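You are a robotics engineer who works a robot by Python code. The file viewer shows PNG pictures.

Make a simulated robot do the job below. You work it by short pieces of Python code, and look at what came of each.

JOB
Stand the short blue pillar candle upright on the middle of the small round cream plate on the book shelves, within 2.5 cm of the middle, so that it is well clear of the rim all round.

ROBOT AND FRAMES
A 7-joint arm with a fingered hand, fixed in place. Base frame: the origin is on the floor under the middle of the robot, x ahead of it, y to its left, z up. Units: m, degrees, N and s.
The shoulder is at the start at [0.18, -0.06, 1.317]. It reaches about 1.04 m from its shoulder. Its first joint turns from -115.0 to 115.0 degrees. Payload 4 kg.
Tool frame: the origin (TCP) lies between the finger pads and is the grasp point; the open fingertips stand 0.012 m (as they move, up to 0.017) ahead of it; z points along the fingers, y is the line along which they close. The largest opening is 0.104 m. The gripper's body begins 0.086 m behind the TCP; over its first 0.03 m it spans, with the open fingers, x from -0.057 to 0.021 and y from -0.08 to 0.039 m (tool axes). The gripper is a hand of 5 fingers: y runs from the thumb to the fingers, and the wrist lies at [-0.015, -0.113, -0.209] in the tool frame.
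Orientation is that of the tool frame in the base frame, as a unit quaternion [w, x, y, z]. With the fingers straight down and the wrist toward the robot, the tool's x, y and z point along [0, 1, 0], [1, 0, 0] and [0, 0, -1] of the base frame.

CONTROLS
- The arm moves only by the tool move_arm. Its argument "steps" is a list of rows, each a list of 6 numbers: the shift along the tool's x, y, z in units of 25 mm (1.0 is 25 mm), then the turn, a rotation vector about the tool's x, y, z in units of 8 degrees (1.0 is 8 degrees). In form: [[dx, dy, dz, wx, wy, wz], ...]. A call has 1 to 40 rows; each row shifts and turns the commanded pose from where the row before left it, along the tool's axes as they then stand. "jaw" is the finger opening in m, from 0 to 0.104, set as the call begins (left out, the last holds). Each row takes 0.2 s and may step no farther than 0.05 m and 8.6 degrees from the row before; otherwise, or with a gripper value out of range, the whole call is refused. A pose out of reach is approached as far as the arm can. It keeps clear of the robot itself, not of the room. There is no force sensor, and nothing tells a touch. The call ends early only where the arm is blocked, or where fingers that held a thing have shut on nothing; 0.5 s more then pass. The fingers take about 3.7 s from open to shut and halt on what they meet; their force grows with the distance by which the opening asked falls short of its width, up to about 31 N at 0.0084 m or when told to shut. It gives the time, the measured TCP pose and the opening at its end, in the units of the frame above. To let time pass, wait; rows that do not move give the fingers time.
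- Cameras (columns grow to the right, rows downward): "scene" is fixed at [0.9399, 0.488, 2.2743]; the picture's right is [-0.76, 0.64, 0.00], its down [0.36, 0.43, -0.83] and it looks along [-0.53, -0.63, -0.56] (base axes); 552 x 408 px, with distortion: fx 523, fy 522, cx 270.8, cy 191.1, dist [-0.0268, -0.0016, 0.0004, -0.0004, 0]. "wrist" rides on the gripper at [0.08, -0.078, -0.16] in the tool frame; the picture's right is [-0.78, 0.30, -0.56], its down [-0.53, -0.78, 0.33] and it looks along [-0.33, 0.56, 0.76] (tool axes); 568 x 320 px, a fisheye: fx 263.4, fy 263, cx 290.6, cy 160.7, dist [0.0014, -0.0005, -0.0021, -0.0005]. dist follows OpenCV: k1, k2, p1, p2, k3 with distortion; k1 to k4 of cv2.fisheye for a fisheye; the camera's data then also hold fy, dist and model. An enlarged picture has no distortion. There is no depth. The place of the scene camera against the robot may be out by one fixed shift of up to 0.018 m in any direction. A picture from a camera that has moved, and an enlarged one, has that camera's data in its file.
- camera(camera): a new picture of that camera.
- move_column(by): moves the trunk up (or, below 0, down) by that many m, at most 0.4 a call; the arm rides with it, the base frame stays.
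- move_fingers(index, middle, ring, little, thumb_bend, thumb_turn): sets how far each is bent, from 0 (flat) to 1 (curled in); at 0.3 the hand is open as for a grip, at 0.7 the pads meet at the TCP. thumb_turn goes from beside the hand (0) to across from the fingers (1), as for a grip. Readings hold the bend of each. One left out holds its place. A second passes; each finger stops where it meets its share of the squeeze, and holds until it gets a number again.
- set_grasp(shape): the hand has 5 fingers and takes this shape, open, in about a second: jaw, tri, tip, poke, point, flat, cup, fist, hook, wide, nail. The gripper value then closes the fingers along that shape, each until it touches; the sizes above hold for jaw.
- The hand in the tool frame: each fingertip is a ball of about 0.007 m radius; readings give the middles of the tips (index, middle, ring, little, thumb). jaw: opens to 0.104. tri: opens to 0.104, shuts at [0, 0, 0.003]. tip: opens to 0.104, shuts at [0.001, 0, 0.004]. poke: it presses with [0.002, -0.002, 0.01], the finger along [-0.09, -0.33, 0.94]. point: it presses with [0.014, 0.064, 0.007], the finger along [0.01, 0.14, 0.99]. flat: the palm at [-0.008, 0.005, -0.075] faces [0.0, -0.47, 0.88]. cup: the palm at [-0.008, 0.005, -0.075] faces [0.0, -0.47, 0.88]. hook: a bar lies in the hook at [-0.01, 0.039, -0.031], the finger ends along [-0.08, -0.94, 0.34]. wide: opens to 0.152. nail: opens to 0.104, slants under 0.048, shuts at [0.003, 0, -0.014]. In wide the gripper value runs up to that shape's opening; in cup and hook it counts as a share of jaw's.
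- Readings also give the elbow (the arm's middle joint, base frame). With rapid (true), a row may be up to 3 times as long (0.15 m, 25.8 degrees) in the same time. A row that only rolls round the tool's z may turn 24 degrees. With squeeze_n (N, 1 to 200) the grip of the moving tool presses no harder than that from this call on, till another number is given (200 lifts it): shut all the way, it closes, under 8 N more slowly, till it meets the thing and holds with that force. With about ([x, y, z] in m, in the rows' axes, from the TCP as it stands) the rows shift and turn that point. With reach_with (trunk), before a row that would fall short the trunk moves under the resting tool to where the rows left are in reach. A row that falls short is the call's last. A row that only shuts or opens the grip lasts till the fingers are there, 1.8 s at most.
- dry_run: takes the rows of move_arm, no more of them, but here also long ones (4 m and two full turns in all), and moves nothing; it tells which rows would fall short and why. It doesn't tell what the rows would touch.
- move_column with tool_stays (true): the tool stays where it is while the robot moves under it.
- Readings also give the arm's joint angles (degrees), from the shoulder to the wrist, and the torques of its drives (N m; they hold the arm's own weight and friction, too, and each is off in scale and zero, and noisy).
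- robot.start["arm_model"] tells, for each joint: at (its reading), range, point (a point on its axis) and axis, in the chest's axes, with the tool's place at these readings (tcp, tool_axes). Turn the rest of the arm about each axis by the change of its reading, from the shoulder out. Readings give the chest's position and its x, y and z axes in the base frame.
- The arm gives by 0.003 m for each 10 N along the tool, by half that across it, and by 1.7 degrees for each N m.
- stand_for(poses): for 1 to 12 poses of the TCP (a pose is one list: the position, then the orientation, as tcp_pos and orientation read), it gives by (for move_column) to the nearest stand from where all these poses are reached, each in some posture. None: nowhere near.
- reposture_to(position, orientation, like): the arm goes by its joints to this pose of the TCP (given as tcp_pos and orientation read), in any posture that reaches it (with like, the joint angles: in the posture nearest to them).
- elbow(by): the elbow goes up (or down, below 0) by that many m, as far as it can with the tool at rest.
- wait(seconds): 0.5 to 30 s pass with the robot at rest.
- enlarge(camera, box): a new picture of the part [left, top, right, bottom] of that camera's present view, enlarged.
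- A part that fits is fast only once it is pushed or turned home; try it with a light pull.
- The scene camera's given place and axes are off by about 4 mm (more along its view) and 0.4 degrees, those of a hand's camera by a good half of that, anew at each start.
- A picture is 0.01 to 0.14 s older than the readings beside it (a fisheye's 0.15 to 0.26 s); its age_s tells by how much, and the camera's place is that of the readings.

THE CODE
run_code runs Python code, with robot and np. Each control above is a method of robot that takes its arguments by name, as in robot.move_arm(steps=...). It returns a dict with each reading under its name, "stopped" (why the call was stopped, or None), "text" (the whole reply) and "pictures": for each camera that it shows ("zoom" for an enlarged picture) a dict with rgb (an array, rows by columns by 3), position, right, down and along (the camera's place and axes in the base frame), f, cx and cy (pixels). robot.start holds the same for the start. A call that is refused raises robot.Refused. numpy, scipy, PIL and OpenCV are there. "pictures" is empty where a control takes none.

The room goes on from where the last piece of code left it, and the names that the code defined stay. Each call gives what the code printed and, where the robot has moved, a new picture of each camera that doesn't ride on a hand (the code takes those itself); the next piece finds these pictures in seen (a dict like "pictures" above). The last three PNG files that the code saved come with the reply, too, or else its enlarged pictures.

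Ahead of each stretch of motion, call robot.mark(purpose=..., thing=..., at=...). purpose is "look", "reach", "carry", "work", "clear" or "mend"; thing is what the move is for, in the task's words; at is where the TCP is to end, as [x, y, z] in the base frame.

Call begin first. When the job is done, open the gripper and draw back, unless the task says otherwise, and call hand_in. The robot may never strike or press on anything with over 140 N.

Request:
begin()

```text
The code runs in /workdir/runs/start0.
clock: 0.0
tcp_pos: [0.6222, -0.2317, 1.2951]
orientation: [0.001, 0.707, 0.707, 0.0]
gripper_width: 0.1038
shape: jaw
bend: [0.3, 0.3, 0.3, 0.3, 0.3, 0.97]
fingertips: [[0.0059, 0.0578, 0.0036], [-0.0113, 0.0591, 0.0037], [-0.0283, 0.0586, 0.0006], [-0.0434, 0.0571, -0.0185], [-0.0008, -0.0592, 0.0021]]
joint angles: [19.2, 5.0, -10.8, 128.5, 55.3, 22.5, -77.3]
joint torques: [-0.94, -13.42, 1.55, -9.51, 0.17, -0.24, 0.09]
elbow: [0.2506, -0.0903, 1.7347]
trunk travel left (down, up): [-0.852, 0.058]
chest position: [0.181, -0.0002, 1.3161]
chest axes: [[1.0, 0.0, -0.0006], [0.0, 1.0, 0.0005], [0.0006, -0.0005, 1.0]]
at 0 s; pictures: scene
```

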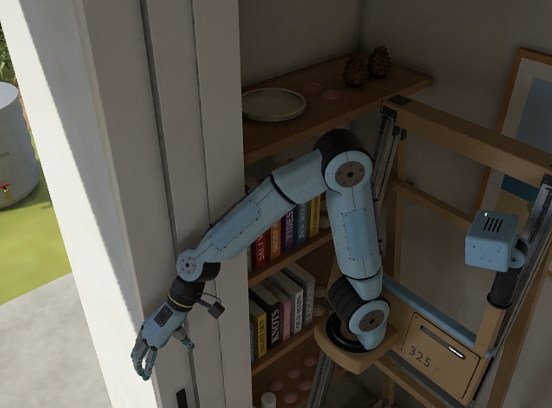

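```python
import json
from PIL import Image
print({k:v for k,v in robot.start.items() if k not in('pictures','text')})
s=robot.start['pictures']['scene']
print({k:v for k,v in s.items() if k!='rgb'})
Image.fromarray(s['rgb']).resize((1656,1224),Image.LANCZOS).save('s.png')
w=robot.camera(camera='wrist')['pictures']['wrist']
print({k:v for k,v in w.items() if k!='rgb'})
Image.fromarray(w['rgb']).resize((1704,960),Image.LANCZOS).save('w.png')
```

```text
{'stopped': None, 'clock': 0.0, 'tcp_pos': [0.6222, -0.2317, 1.2951], 'orientation': [0.001, 0.707, 0.707, 0.0], 'gripper_width': 0.1038, 'shape': 'jaw', 'bend': [0.3, 0.3, 0.3, 0.3, 0.3, 0.97], 'fingertips': [[0.0059, 0.0578, 0.0036], [-0.0113, 0.0591, 0.0037], [-0.0283, 0.0586, 0.0006], [-0.0434, 0.0571, -0.0185], [-0.0008, -0.0592, 0.0021]], 'joint angles': [19.2, 5.0, -10.8, 128.5, 55.3, 22.5, -77.3], 'joint torques': [-0.94, -13.42, 1.55, -9.51, 0.17, -0.24, 0.09], 'elbow': [0.2506, -0.0903, 1.7347], 'trunk travel left (down, up)': [-0.852, 0.058], 'chest position': [0.181, -0.0002, 1.3161], 'chest axes': [[1.0, 0.0, -0.0006], [0.0, 1.0, 0.0005], [0.0006, -0.0005, 1.0]], 'arm_model': {'at': [19.23, 5.0, -10.81, 128.54, 55.26, 22.46, -77.33], 'range': [[-112.0, 112.0], [-18.0, 155.0], [-147.0, 147.0], [2.0, 147.0], [-164.0, 164.0], [-115.0, 115.0], [-172.0, 172.0]], 'point': [[-0.0007, -0.0594, -0.0995], [-0.0008, -0.0594, 0.0005], [0.0096, -0.063, 0.1272], [0.0684, -0.0914, 0.4195], [0.1675, -0.1496, 0.3659], [0.3269, -0.245, 0.1902], [0.3691, -0.245, 0.1343]], 'axis': [[0.0006, -0.0005, -1.0], [0.3294, 0.9442, -0.0002], [0.0818, -0.0283, 0.9963], [0.4999, 0.8659, -0.0165], [0.6234, -0.373, -0.6872], [0.7789, 0.2195, 0.5875], [0.6022, -0.0003, -0.7983]], 'slides': [False, False, False, False, False, False, False], 'tcp':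 [0.4405, -0.2301, -0.019], 'tool_axes': [[0.0, 1.0, -0.0004], [1.0, 0.0, 0.0005], [0.0005, -0.0004, -1.0]]}}
{'position': array([0.9399, 0.488 , 2.2743]), 'right': array([-0.7649,  0.6442,  0.    ]), 'down': array([ 0.3605,  0.4281, -0.8287]), 'along': array([-0.5338, -0.6339, -0.5597]), 'f': 523.0, 'cx': 270.8, 'cy': 191.1, 'fy': 522.0, 'dist': array([-0.0268, -0.0016,  0.0004, -0.0004,  0.    ]), 'model': 'radial', 'age_s': 0.06}
{'position': array([ 0.5453, -0.1514,  1.4553]), 'right': array([ 0.2958, -0.7771,  0.5556]), 'down': array([-0.7765, -0.5344, -0.3341]), 'along': array([ 0.5565, -0.3326, -0.7614]), 'f': 263.4, 'cx': 290.6, 'cy': 160.7, 'fy': 263.0, 'dist': array([ 0.0014, -0.0005, -0.0021, -0.0005]), 'model': 'fisheye', 'age_s': 0.211}
at 0 s; pictures: s.png, w.png
```

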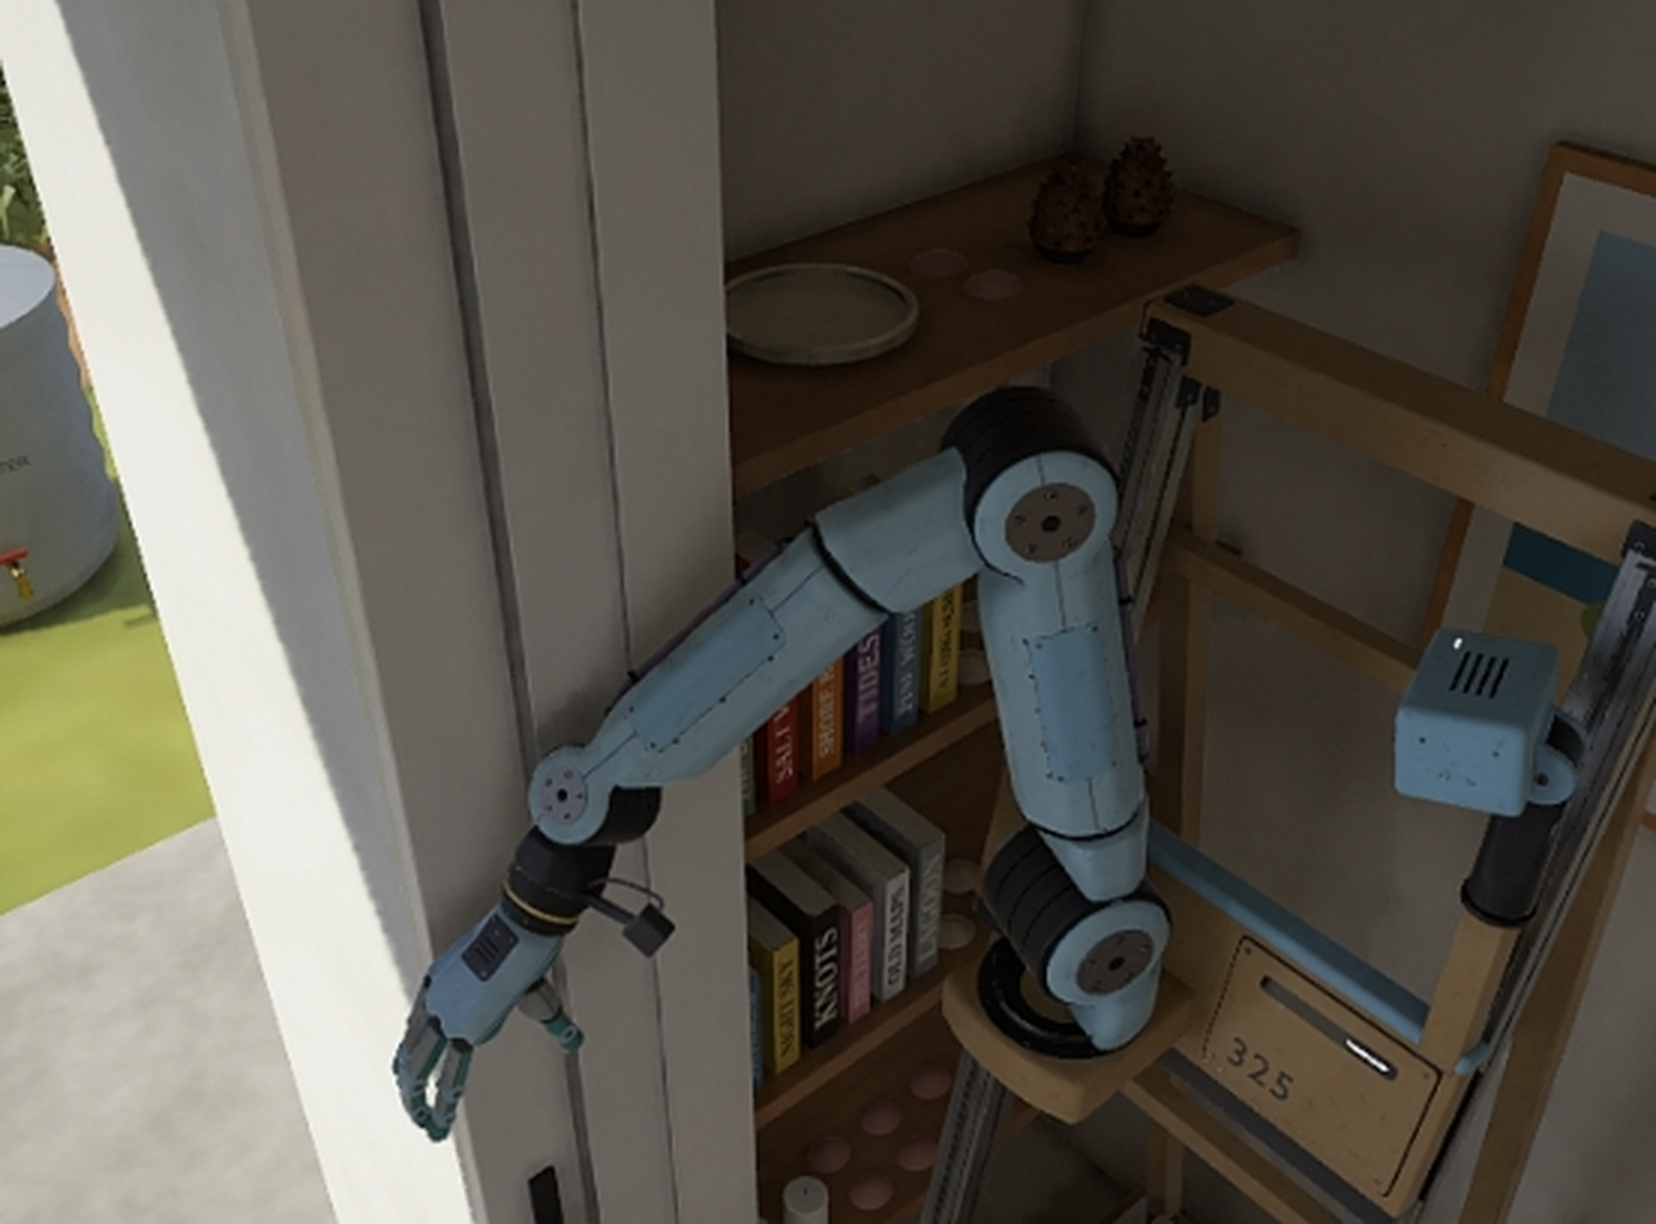

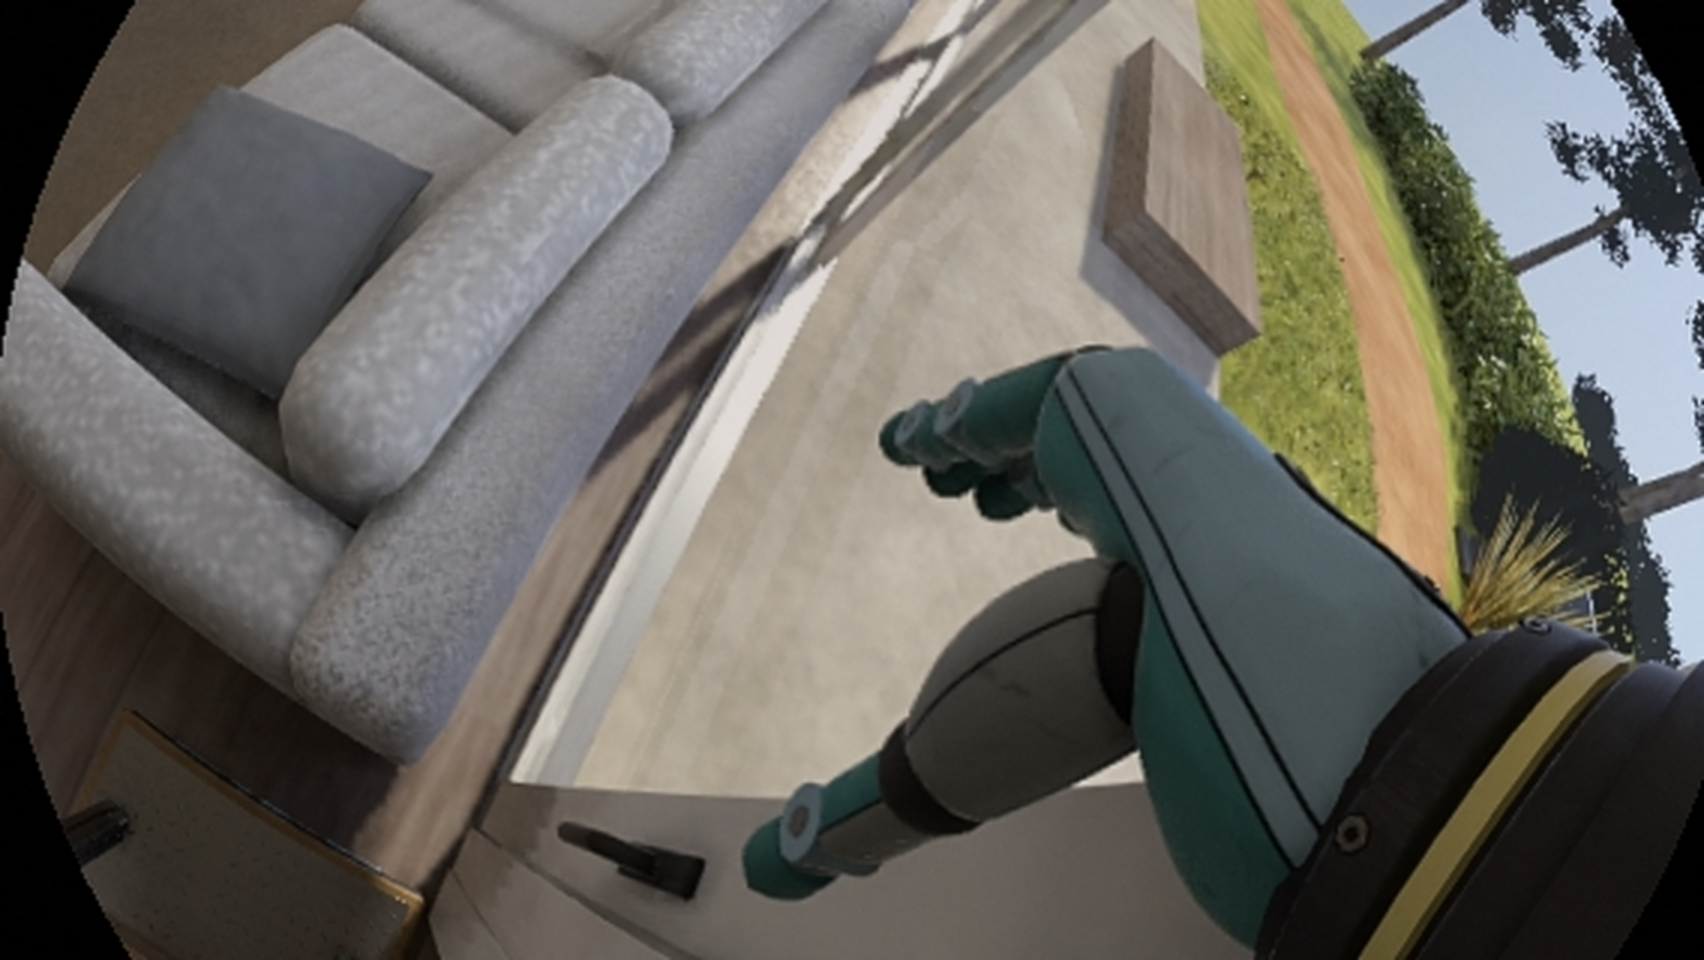

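```python
def sv(p,name,sc=1,g=1.0):
    a=p['rgb'].astype(float)/255
    a=(np.clip(a,0,1)**g*255).astype(np.uint8)
    im=Image.fromarray(a)
    if sc!=1: im=im.resize((int(im.width*sc),int(im.height*sc)),Image.LANCZOS)
    im.save(name)
def info(p): return {k:(np.round(v,4).tolist() if isinstance(v,np.ndarray) else v) for k,v in p.items() if k!='rgb'}
z1=robot.enlarge(camera='scene',box=[230,328,340,408])['pictures']['zoom']
z2=robot.enlarge(camera='scene',box=[225,65,335,145])['pictures']['zoom']
z3=robot.enlarge(camera='scene',box=[230,120,370,320])['pictures']['zoom']
for z in(z1,z2,z3): print(z['rgb'].shape,info(z))
sv(z1,'a.png',1.5,0.6);sv(z2,'b.png',1.5,0.6);sv(z3,'c.png',1.5,0.6)
```

```text
(411, 552, 3) {'position': [0.9399, 0.488, 2.2743], 'right': [-0.7649, 0.6442, 0.0], 'down': [0.3605, 0.4281, -0.8287], 'along': [-0.5338, -0.6339, -0.5597], 'f': 2610.4, 'cx': 204.5, 'cy': -682.6, 'age_s': 0.06}
(411, 552, 3) {'position': [0.9399, 0.488, 2.2743], 'right': [-0.7649, 0.6442, 0.0], 'down': [0.3605, 0.4281, -0.8287], 'along': [-0.5338, -0.6339, -0.5597], 'f': 2618.6, 'cx': 229.5, 'cy': 638.2, 'age_s': 0.06}
(411, 552, 3) {'position': [0.9399, 0.488, 2.2743], 'right': [-0.7649, 0.6442, 0.0], 'down': [0.3605, 0.4281, -0.8287], 'along': [-0.5338, -0.6339, -0.5597], 'f': 1069.8, 'cx': 215.9, 'cy': 145.8, 'age_s': 0.06}
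at 0 s; pictures: a.png, b.png, c.png
```

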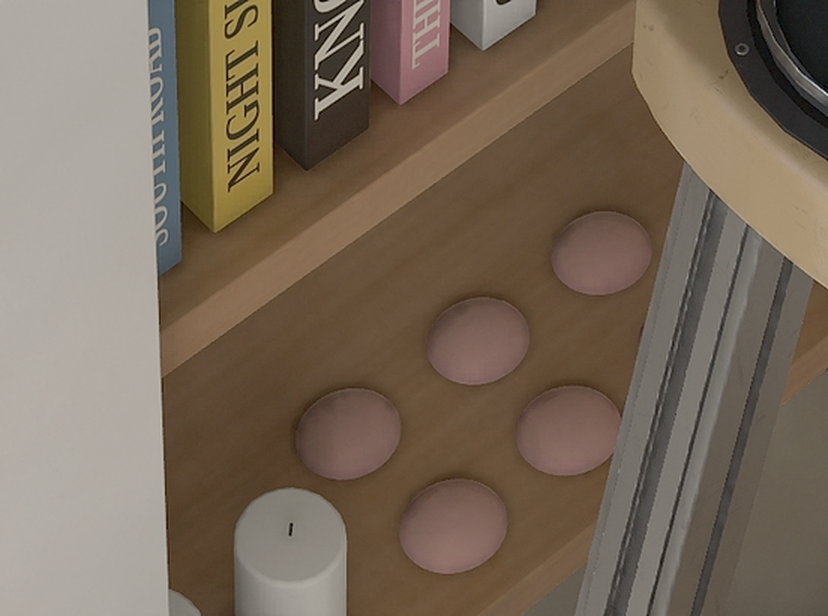

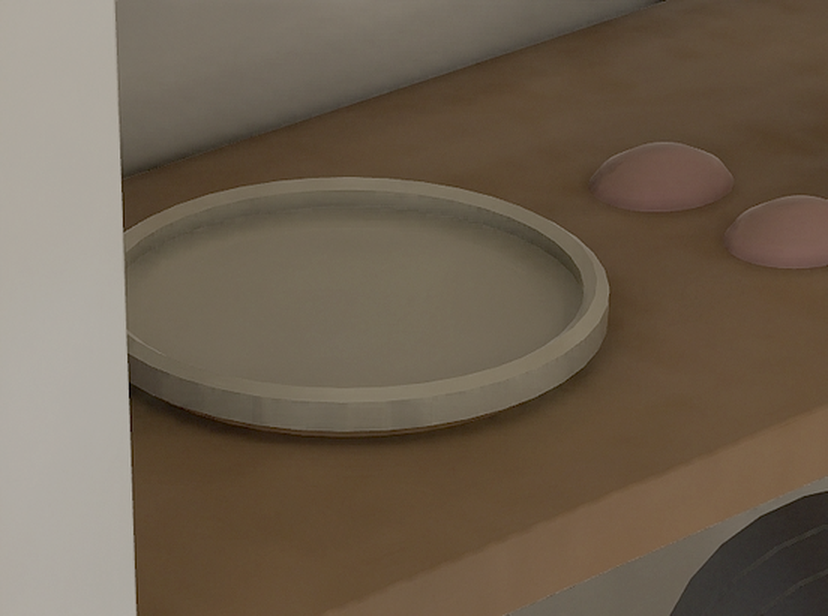

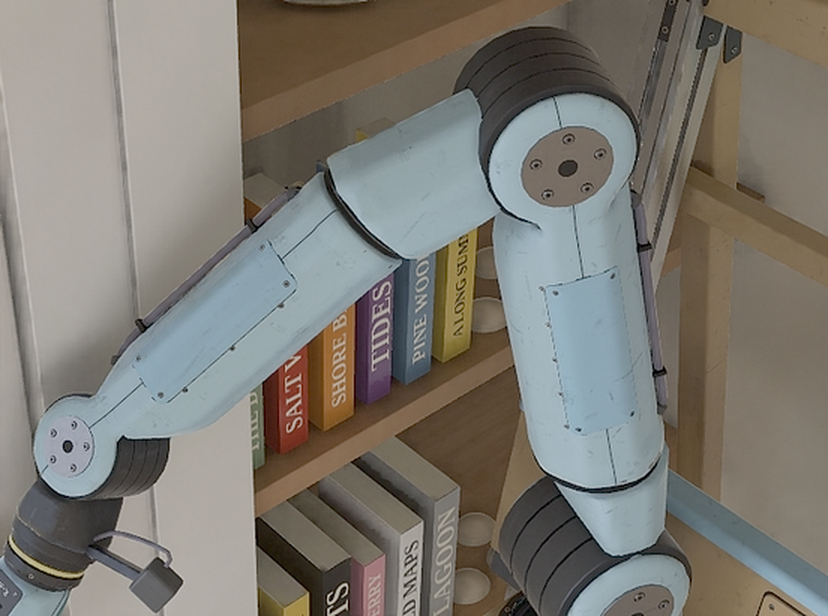

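```python
import cv2
from scipy.spatial.transform import Rotation as R
from scipy.optimize import least_squares
def ray(p,u,v):
    fx=p['f'];fy=p.get('fy',fx)
    K=np.array([[fx,0,p['cx']],[0,fy,p['cy']],[0,0,1.]])
    m=p.get('model')
    if m=='fisheye':
        x=(u-p['cx'])/fx;y=(v-p['cy'])/fy;td=np.hypot(x,y);t=td;k=p['dist']
        for _ in range(20): t=td/(1+k[0]*t**2+k[1]*t**4+k[2]*t**6+k[3]*t**8)
        d=np.array([x/td*np.sin(t),y/td*np.sin(t),np.cos(t)])
    elif m=='radial':
        q=cv2.undistortPoints(np.array([[[u,v]]],float),K,np.array(p['dist']))[0,0];d=np.array([q[0],q[1],1])
    else: d=np.array([(u-p['cx'])/fx,(v-p['cy'])/fy,1])
    d=d[0]*np.array(p['right'])+d[1]*np.array(p['down'])+d[2]*np.array(p['along'])
    return np.array(p['position']),d/np.linalg.norm(d)
def proj(p,X):
    X=np.atleast_2d(X)-p['position'];x=X@p['right'];y=X@p['down'];z=X@p['along']
    fx=p['f'];fy=p.get('fy',fx);m=p.get('model')
    if m=='fisheye':
        r=np.hypot(x,y);t=np.arctan2(r,z);k=p['dist'];td=t*(1+k[0]*t**2+k[1]*t**4+k[2]*t**6+k[3]*t**8);a=x/r*td;b=y/r*td
    elif m=='radial':
        k=p['dist'];a0=x/z;b0=y/z;r2=a0*a0+b0*b0;s=1+k[0]*r2+k[1]*r2**2
        a=a0*s+2*k[2]*a0*b0+k[3]*(r2+2*a0*a0);b=b0*s+k[2]*(r2+2*b0*b0)+2*k[3]*a0*b0
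    else: a=x/z;b=y/z
    return np.c_[a*fx+p['cx'],b*fy+p['cy']]
def tri(rs):
    A=np.zeros((3,3));b=np.zeros(3)
    for o,d in rs:
        M=np.eye(3)-np.outer(d,d);A+=M;b+=M@o
    X=np.linalg.solve(A,b)
    return X,[np.linalg.norm(np.cross(X-o,d)) for o,d in rs]
def hit(r,ax,val):
    o,d=r;return o+d*(val-o[ax])/d[ax]
np.set_printoptions(precision=4,suppress=True)
s0=s;w0=w
def r3(p,u,v,sc=3): return ray(p,(u+.5)/sc-.5,(v+.5)/sc-.5)
print('handle top',tri([r3(s0,541,1170),r3(w0,700,878)]))
for n,(u,v) in dict(doorfloor=(512,782),b=(470,828),c=(430,900),base1=(133,712),base2=(420,900),sofa=(405,762)).items(): print(n,hit(r3(w0,u,v),2,0))
for y in(-.4,-.45,-.5,-.55,-.6,-.65):
    print(y)
    for n,(u,v) in dict(shelf_end=(1298,232),shelf_l=(735,468),sh2=(750,848),sh3=(757,1105),wall_edge=(722,200),wall_edge2=(757,1200),door=(470,1200)).items(): print('  ',n,hit(r3(s0,u,v),1,y))
```

```text
handle top (array([ 0.5685, -0.3239,  1.0446]), [np.float64(0.005835265777637012), np.float64(0.005835265777637414)])
doorfloor [ 0.6293 -0.3459  0.    ]
b [ 0.5185 -0.3123  0.    ]
c [ 0.3667 -0.2993  0.    ]
base1 [ 0.3659  0.311  -0.    ]
base2 [ 0.3583 -0.2835  0.    ]
sofa [ 0.5668 -0.161   0.    ]
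-0.4
   shelf_end [-0.49   -0.4     1.6391]
   shelf_l [ 0.2756 -0.4     1.6312]
   sh2 [ 0.2723 -0.4     1.2048]
   sh3 [ 0.2738 -0.4     0.8141]
   wall_edge [ 0.2796 -0.4     1.8598]
   wall_edge2 [ 0.2783 -0.4     0.6423]
   door [ 0.6151 -0.4     0.9615]
-0.45
   shelf_end [-0.5705 -0.45    1.6033]
   shelf_l [ 0.2382 -0.45    1.595 ]
   sh2 [ 0.2347 -0.45    1.1446]
   sh3 [ 0.2363 -0.45    0.7319]
   wall_edge [ 0.2424 -0.45    1.8365]
   wall_edge2 [ 0.241  -0.45    0.5504]
   door [ 0.5968 -0.45    0.8876]
-0.5
   shelf_end [-0.651  -0.5     1.5675]
   shelf_l [ 0.2008 -0.5     1.5588]
   sh2 [ 0.1972 -0.5     1.0844]
   sh3 [ 0.1988 -0.5     0.6496]
   wall_edge [ 0.2053 -0.5     1.8132]
   wall_edge2 [ 0.2038 -0.5     0.4585]
   door [ 0.5785 -0.5     0.8136]
-0.55
   shelf_end [-0.7316 -0.55    1.5318]
   shelf_l [ 0.1634 -0.55    1.5226]
   sh2 [ 0.1596 -0.55    1.0242]
   sh3 [ 0.1613 -0.55    0.5674]
   wall_edge [ 0.1681 -0.55    1.7898]
   wall_edge2 [ 0.1665 -0.55    0.3666]
   door [ 0.5602 -0.55    0.7397]
-0.6
   shelf_end [-0.8121 -0.6     1.496 ]
   shelf_l [ 0.126  -0.6     1.4864]
   sh2 [ 0.122 -0.6    0.964]
   sh3 [ 0.1238 -0.6     0.4852]
   wall_edge [ 0.1309 -0.6     1.7665]
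   wall_edge2 [ 0.1293 -0.6     0.2747]
   door [ 0.5419 -0.6     0.6658]
-0.65
   shelf_end [-0.8926 -0.65    1.4602]
   shelf_l [ 0.0886 -0.65    1.4502]
   sh2 [ 0.0844 -0.65    0.9038]
   sh3 [ 0.0863 -0.65    0.403 ]
   wall_edge [ 0.0937 -0.65    1.7432]
   wall_edge2 [ 0.092  -0.65    0.1828]
   door [ 0.5236 -0.65    0.5919]
at 0 s; pictures: none, as the robot has not moved
```

```python
za=robot.enlarge(camera='scene',box=[290,270,470,408])['pictures']['zoom']
zb=robot.enlarge(camera='scene',box=[320,20,500,160])['pictures']['zoom']
zc=robot.enlarge(camera='wrist',box=[0,200,260,320])['pictures']['zoom']
for z in(za,zb,zc): print(z['rgb'].shape,info(z))
sv(za,'a.png',2,0.5);sv(zb,'b.png',2,0.5);sv(zc,'c.png',2,0.6)
```

```text
(411, 552, 3) {'position': [0.9399, 0.488, 2.2743], 'right': [-0.7649, 0.6442, 0.0], 'down': [0.3605, 0.4281, -0.8287], 'along': [-0.5338, -0.6339, -0.5597], 'f': 1533.6, 'cx': -47.1, 'cy': -232.1, 'age_s': 0.06}
(411, 552, 3) {'position': [0.9399, 0.488, 2.2743], 'right': [-0.7649, 0.6442, 0.0], 'down': [0.3605, 0.4281, -0.8287], 'along': [-0.5338, -0.6339, -0.5597], 'f': 1513.8, 'cx': -130.2, 'cy': 500.9, 'age_s': 0.06}
(568, 568, 3) {'position': [0.5453, -0.1514, 1.4553], 'right': [0.2958, -0.7771, 0.5556], 'down': [-0.7765, -0.5344, -0.3341], 'along': [0.5565, -0.3326, -0.7614], 'f': 280.3, 'cx': 600.8, 'cy': -33.2, 'age_s': 0.211}
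at 0 s; pictures: a.png, b.png, c.png
```

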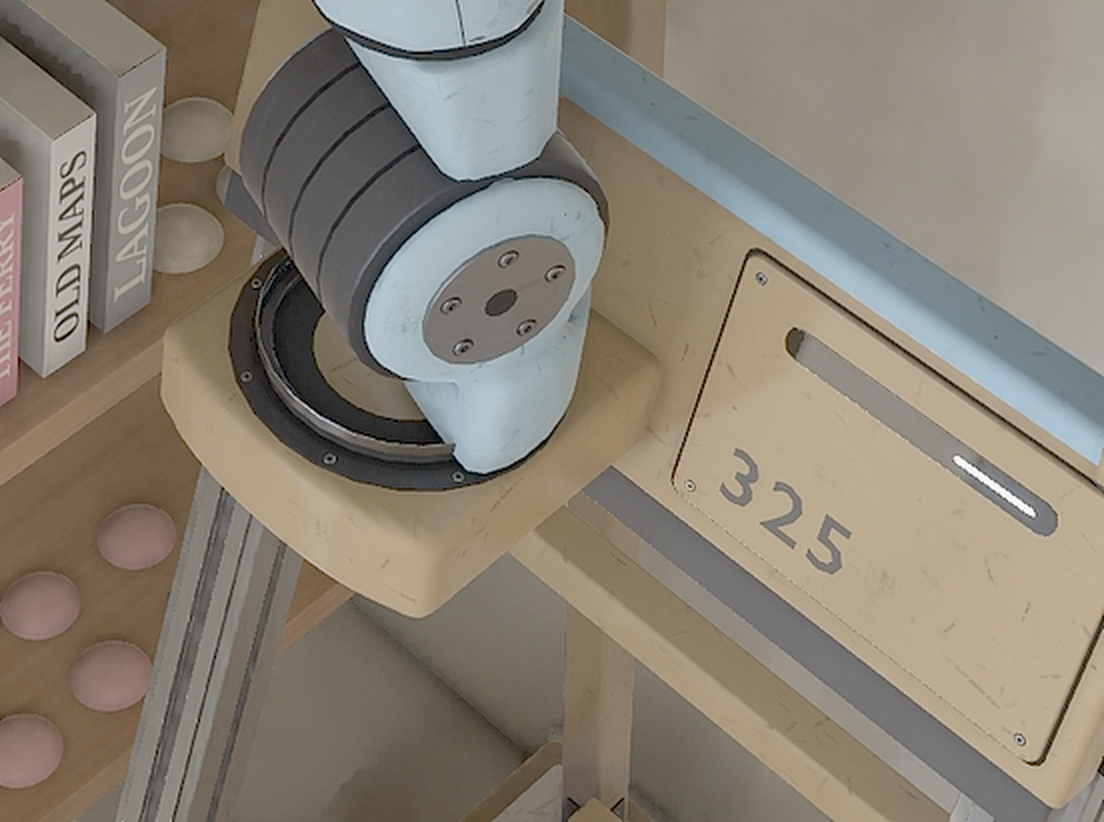

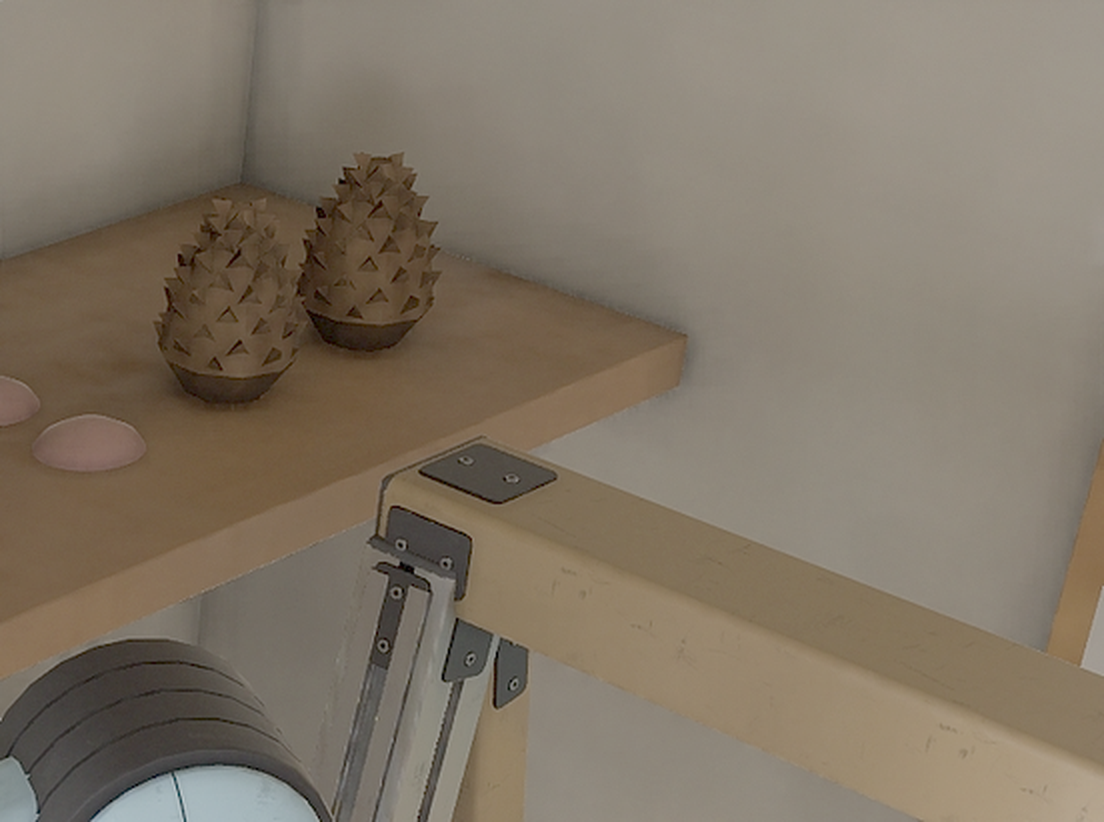

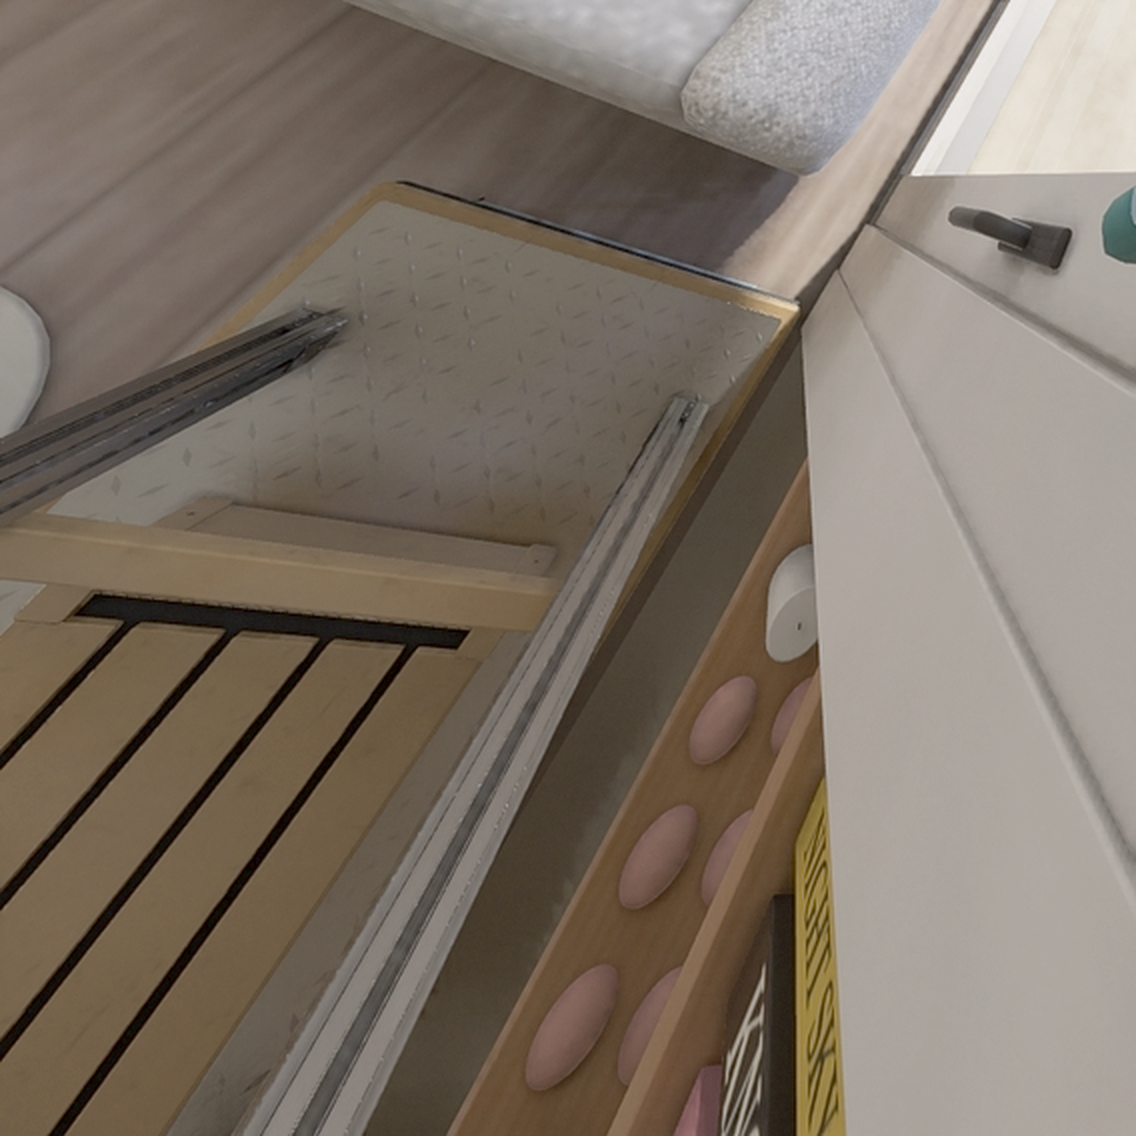

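```python
print('wick',tri([r3(z1,291,530,1.5),r3(zc,800,626,2)]))
print('shell1',tri([r3(z1,454,524,1.5),r3(zc,722,720,2)]))
print('shell2',tri([r3(z1,568,430,1.5),r3(zc,658,856,2)]))
print('yellow book corner',tri([r3(z1,272,196,1.5),r3(zc,796,848,2)]))
print('wall corner floor',hit(r3(zc,803,330,2),2,0))
for zz in (0,.1,.15,.2): print(zz,'base corner',hit(r3(zc,800,303,2),2,zz),hit(r3(zc,385,183,2),2,zz),'rail',hit(r3(zc,690,402,2),2,zz),hit(r3(zc,325,318,2),2,zz))
# vertical wall edge: intersect in plan
def plan(rs):
    A=[];b=[]
    for o,d in rs:
        n=np.array([-d[1],d[0]]);n/=np.linalg.norm(n);A.append(n);b.append(n@o[:2])
    return np.linalg.lstsq(np.array(A),np.array(b),rcond=None)[0]
print('wall edge',plan([r3(z1,160,350,1.5),r3(zc,843,1100,2)]))
print('rail',plan([r3(z1,660,450,1.5),r3(zc,310,1100,2)]))
zd=robot.enlarge(camera='wrist',box=[0,100,568,320])['pictures']['zoom']
print(zd['rgb'].shape,info(zd));sv(zd,'a.png',2,0.6)
```

```text
wick (array([ 0.2162, -0.384 ,  0.6141]), [np.float64(0.0005509162477027613), np.float64(0.0005509162477025526)])
shell1 (array([ 0.1173, -0.377 ,  0.5313]), [np.float64(0.0022962592377503235), np.float64(0.00229625923775025)])
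shell2 (array([ 0.0347, -0.382 ,  0.5253]), [np.float64(0.0036615283664756674), np.float64(0.0036615283664757636)])
yellow book corner (array([ 0.2491, -0.3564,  0.9097]), [np.float64(0.0010510406765421542), np.float64(0.001051040676542244)])
wall corner floor [ 0.3338 -0.3152  0.    ]
0 base corner [ 0.3695 -0.2852  0.    ] [0.3596 0.3249 0.    ] rail [ 0.2051 -0.2161  0.    ] [0.2025 0.2534 0.    ]
0.1 base corner [ 0.3816 -0.276   0.1   ] [0.3724 0.2922 0.1   ] rail [ 0.2285 -0.2116  0.1   ] [0.226  0.2256 0.1   ]
0.15 base corner [ 0.3877 -0.2714  0.15  ] [0.3788 0.2758 0.15  ] rail [ 0.2402 -0.2094  0.15  ] [0.2378 0.2117 0.15  ]
0.2 base corner [ 0.3937 -0.2668  0.2   ] [0.3851 0.2594 0.2   ] rail [ 0.2519 -0.2072  0.2   ] [0.2496 0.1978 0.2   ]
wall edge [ 0.3566 -0.2945]
rail [ 0.1611 -0.2035]
(568, 568, 3) {'position': [0.5453, -0.1514, 1.4553], 'right': [0.2958, -0.7771, 0.5556], 'down': [-0.7765, -0.5344, -0.3341], 'along': [0.5565, -0.3326, -0.7614], 'f': 132.4, 'cx': 283.8, 'cy': 283.8, 'age_s': 0.211}
at 0 s; pictures: a.png
```

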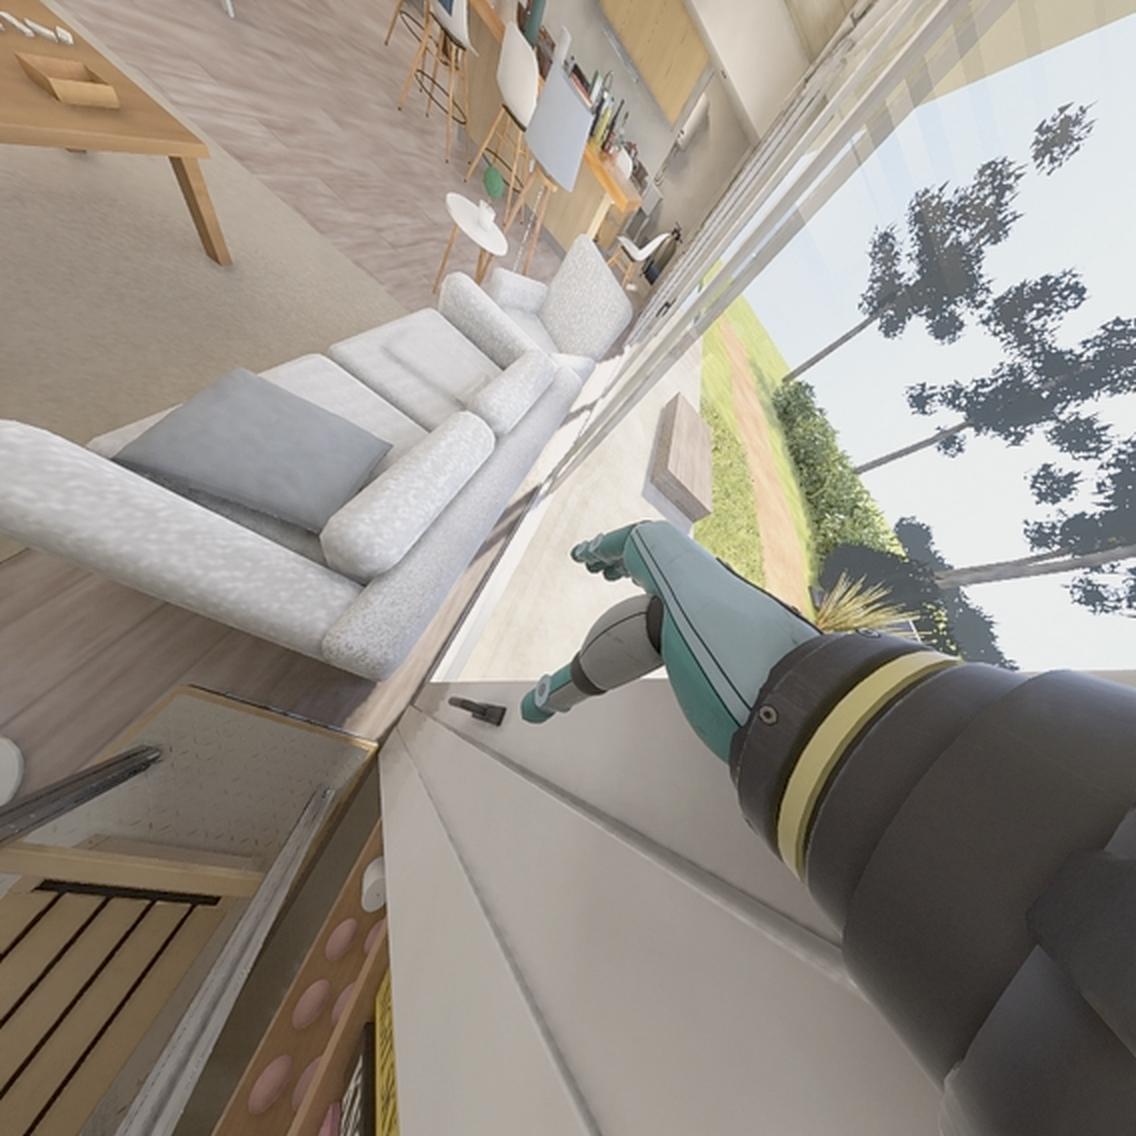

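```python
ze=robot.enlarge(camera='scene',box=[235,375,295,408])['pictures']['zoom']
zf=robot.enlarge(camera='wrist',box=[0,100,100,320])['pictures']['zoom']
zg=robot.enlarge(camera='wrist',box=[90,270,230,320])['pictures']['zoom']
for z in(ze,zf,zg): print(z['rgb'].shape,info(z))
sv(ze,'a.png',2,0.7);sv(zf,'b.png',2,0.7);sv(zg,'c.png',2,0.7)
```

```text
(411, 552, 3) {'position': [0.9399, 0.488, 2.2743], 'right': [-0.7649, 0.6442, 0.0], 'down': [0.3605, 0.4281, -0.8287], 'along': [-0.5338, -0.6339, -0.5597], 'f': 4787.6, 'cx': 328.9, 'cy': -1628.4, 'age_s': 0.06}
(568, 568, 3) {'position': [0.5453, -0.1514, 1.4553], 'right': [0.2958, -0.7771, 0.5556], 'down': [-0.7765, -0.5344, -0.3341], 'along': [0.5565, -0.3326, -0.7614], 'f': 132.4, 'cx': 283.8, 'cy': 283.8, 'age_s': 0.211}
(568, 568, 3) {'position': [0.5453, -0.1514, 1.4553], 'right': [0.2958, -0.7771, 0.5556], 'down': [-0.7765, -0.5344, -0.3341], 'along': [0.5565, -0.3326, -0.7614], 'f': 628.7, 'cx': 724.5, 'cy': -145.8, 'age_s': 0.211}
at 0 s; pictures: a.png, b.png, c.png
```

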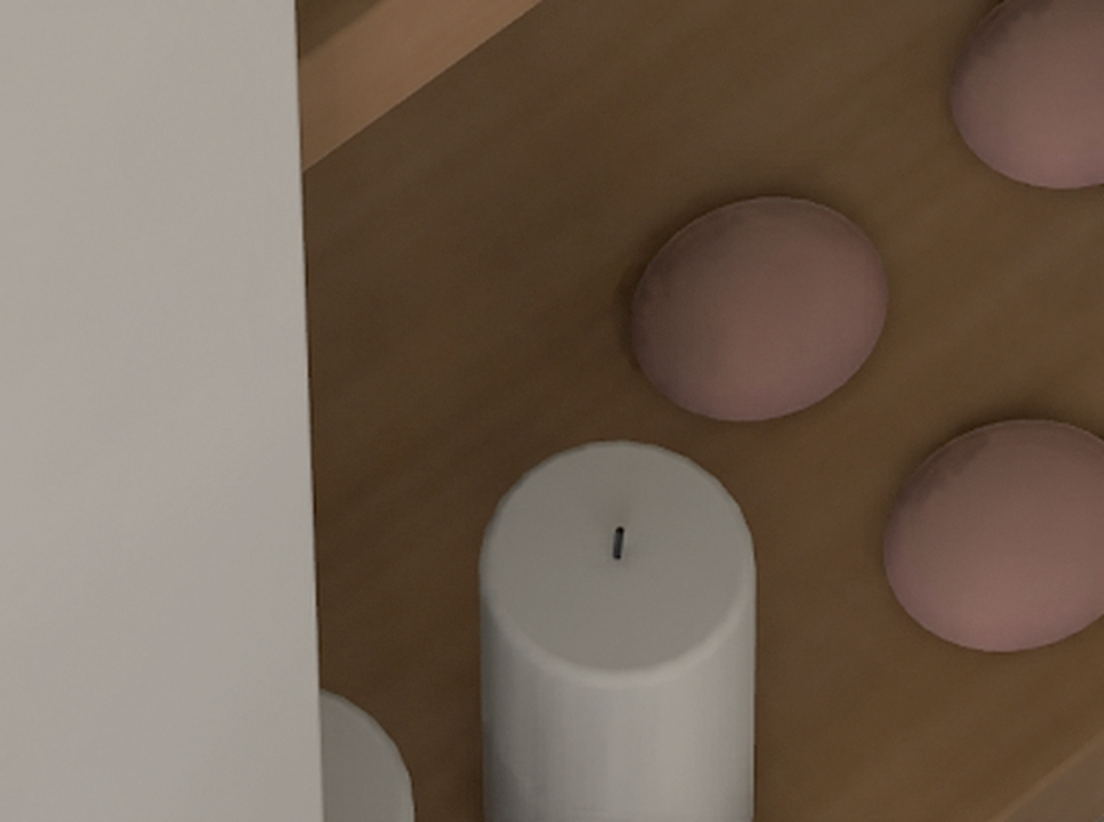

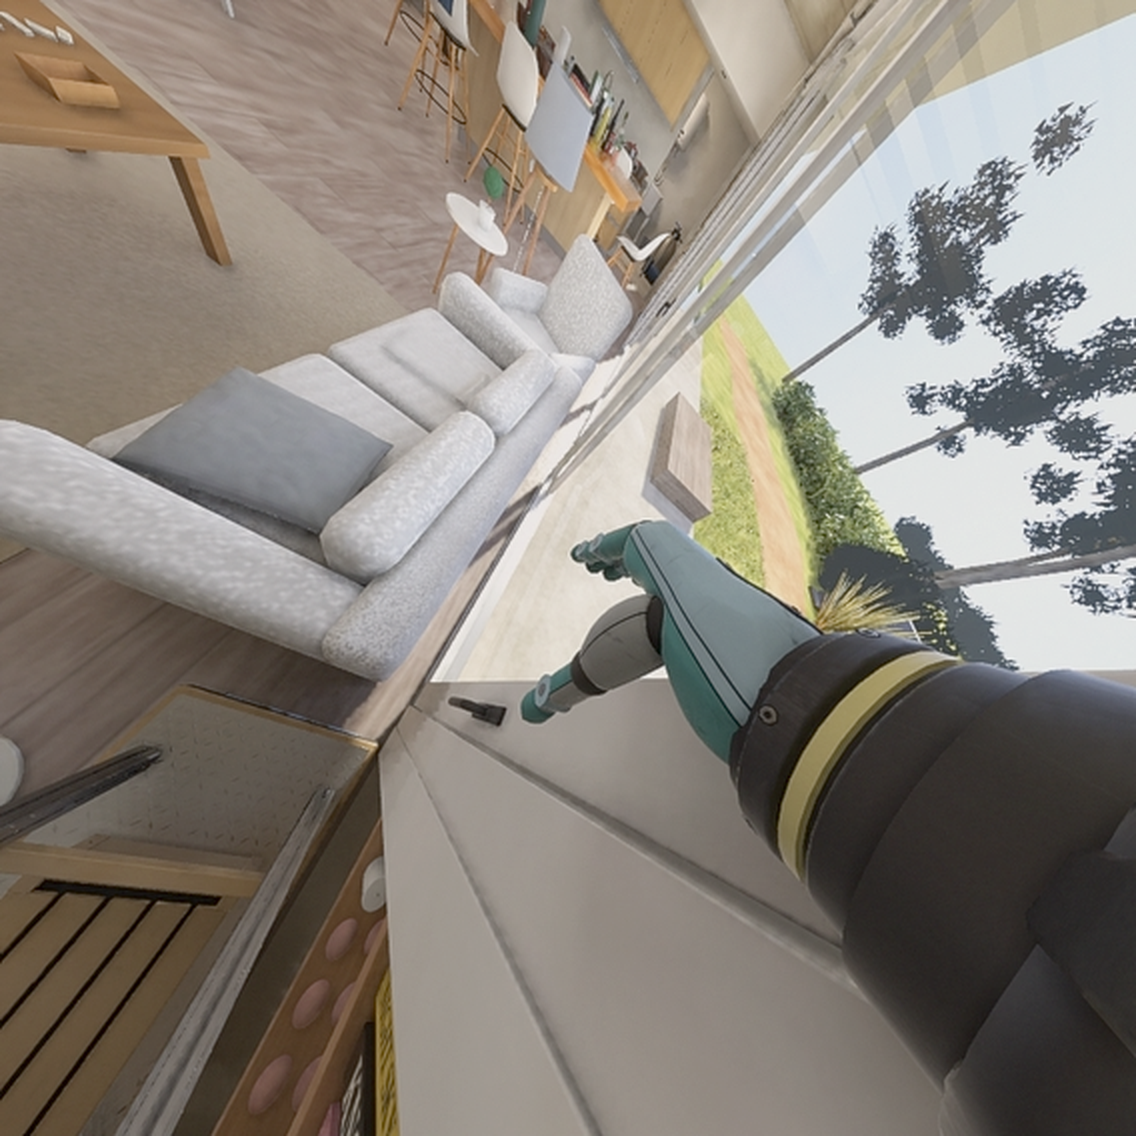

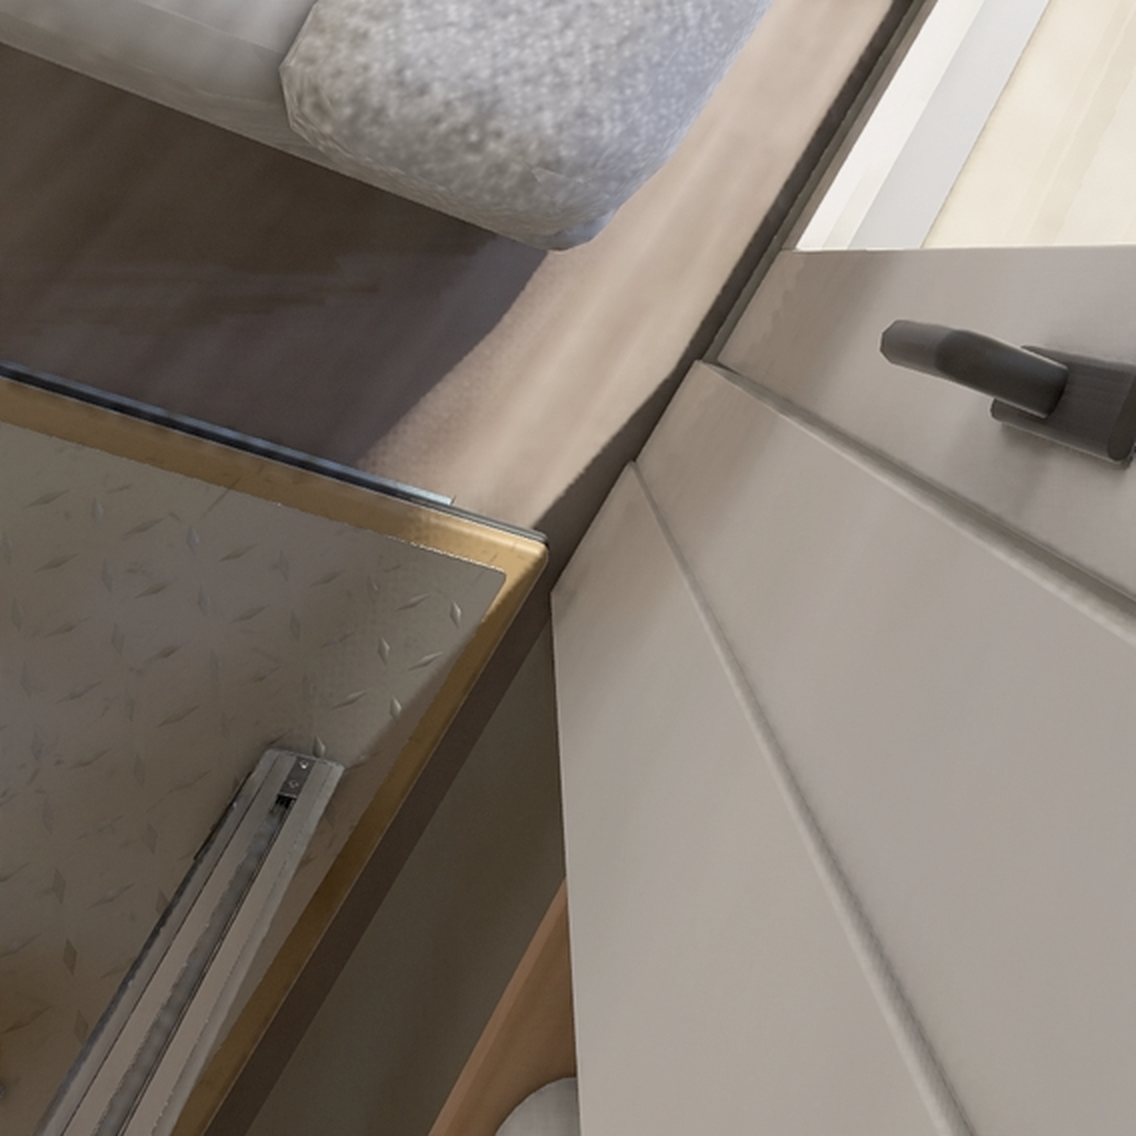

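```python
zs=[robot.enlarge(camera='wrist',box=b)['pictures']['zoom'] for b in ([0,230,90,290],[0,140,80,240],[180,280,420,320])]
for z,n in zip(zs,'abc'): print(z['rgb'].shape,info(z)); sv(z,n+'.png',1.6,0.7)
for zz in(0,.5): print(hit(r3(zc,25,360,2),2,zz))
```

```text
(568, 568, 3) {'position': [0.5453, -0.1514, 1.4553], 'right': [0.2958, -0.7771, 0.5556], 'down': [-0.7765, -0.5344, -0.3341], 'along': [0.5565, -0.3326, -0.7614], 'f': 314.8, 'cx': 675.1, 'cy': -107.4, 'age_s': 0.211}
(568, 568, 3) {'position': [0.5453, -0.1514, 1.4553], 'right': [0.2958, -0.7771, 0.5556], 'down': [-0.7765, -0.5344, -0.3341], 'along': [0.5565, -0.3326, -0.7614], 'f': 248.2, 'cx': 532.2, 'cy': 35.5, 'age_s': 0.211}
(568, 568, 3) {'position': [0.5453, -0.1514, 1.4553], 'right': [0.2958, -0.7771, 0.5556], 'down': [-0.7765, -0.5344, -0.3341], 'along': [0.5565, -0.3326, -0.7614], 'f': 498.4, 'cx': 257.3, 'cy': -29.0, 'age_s': 0.211}
[0.1087 0.4443 0.    ]
[0.2587 0.2396 0.5   ]
at 0 s; pictures: a.png, b.png, c.png
```

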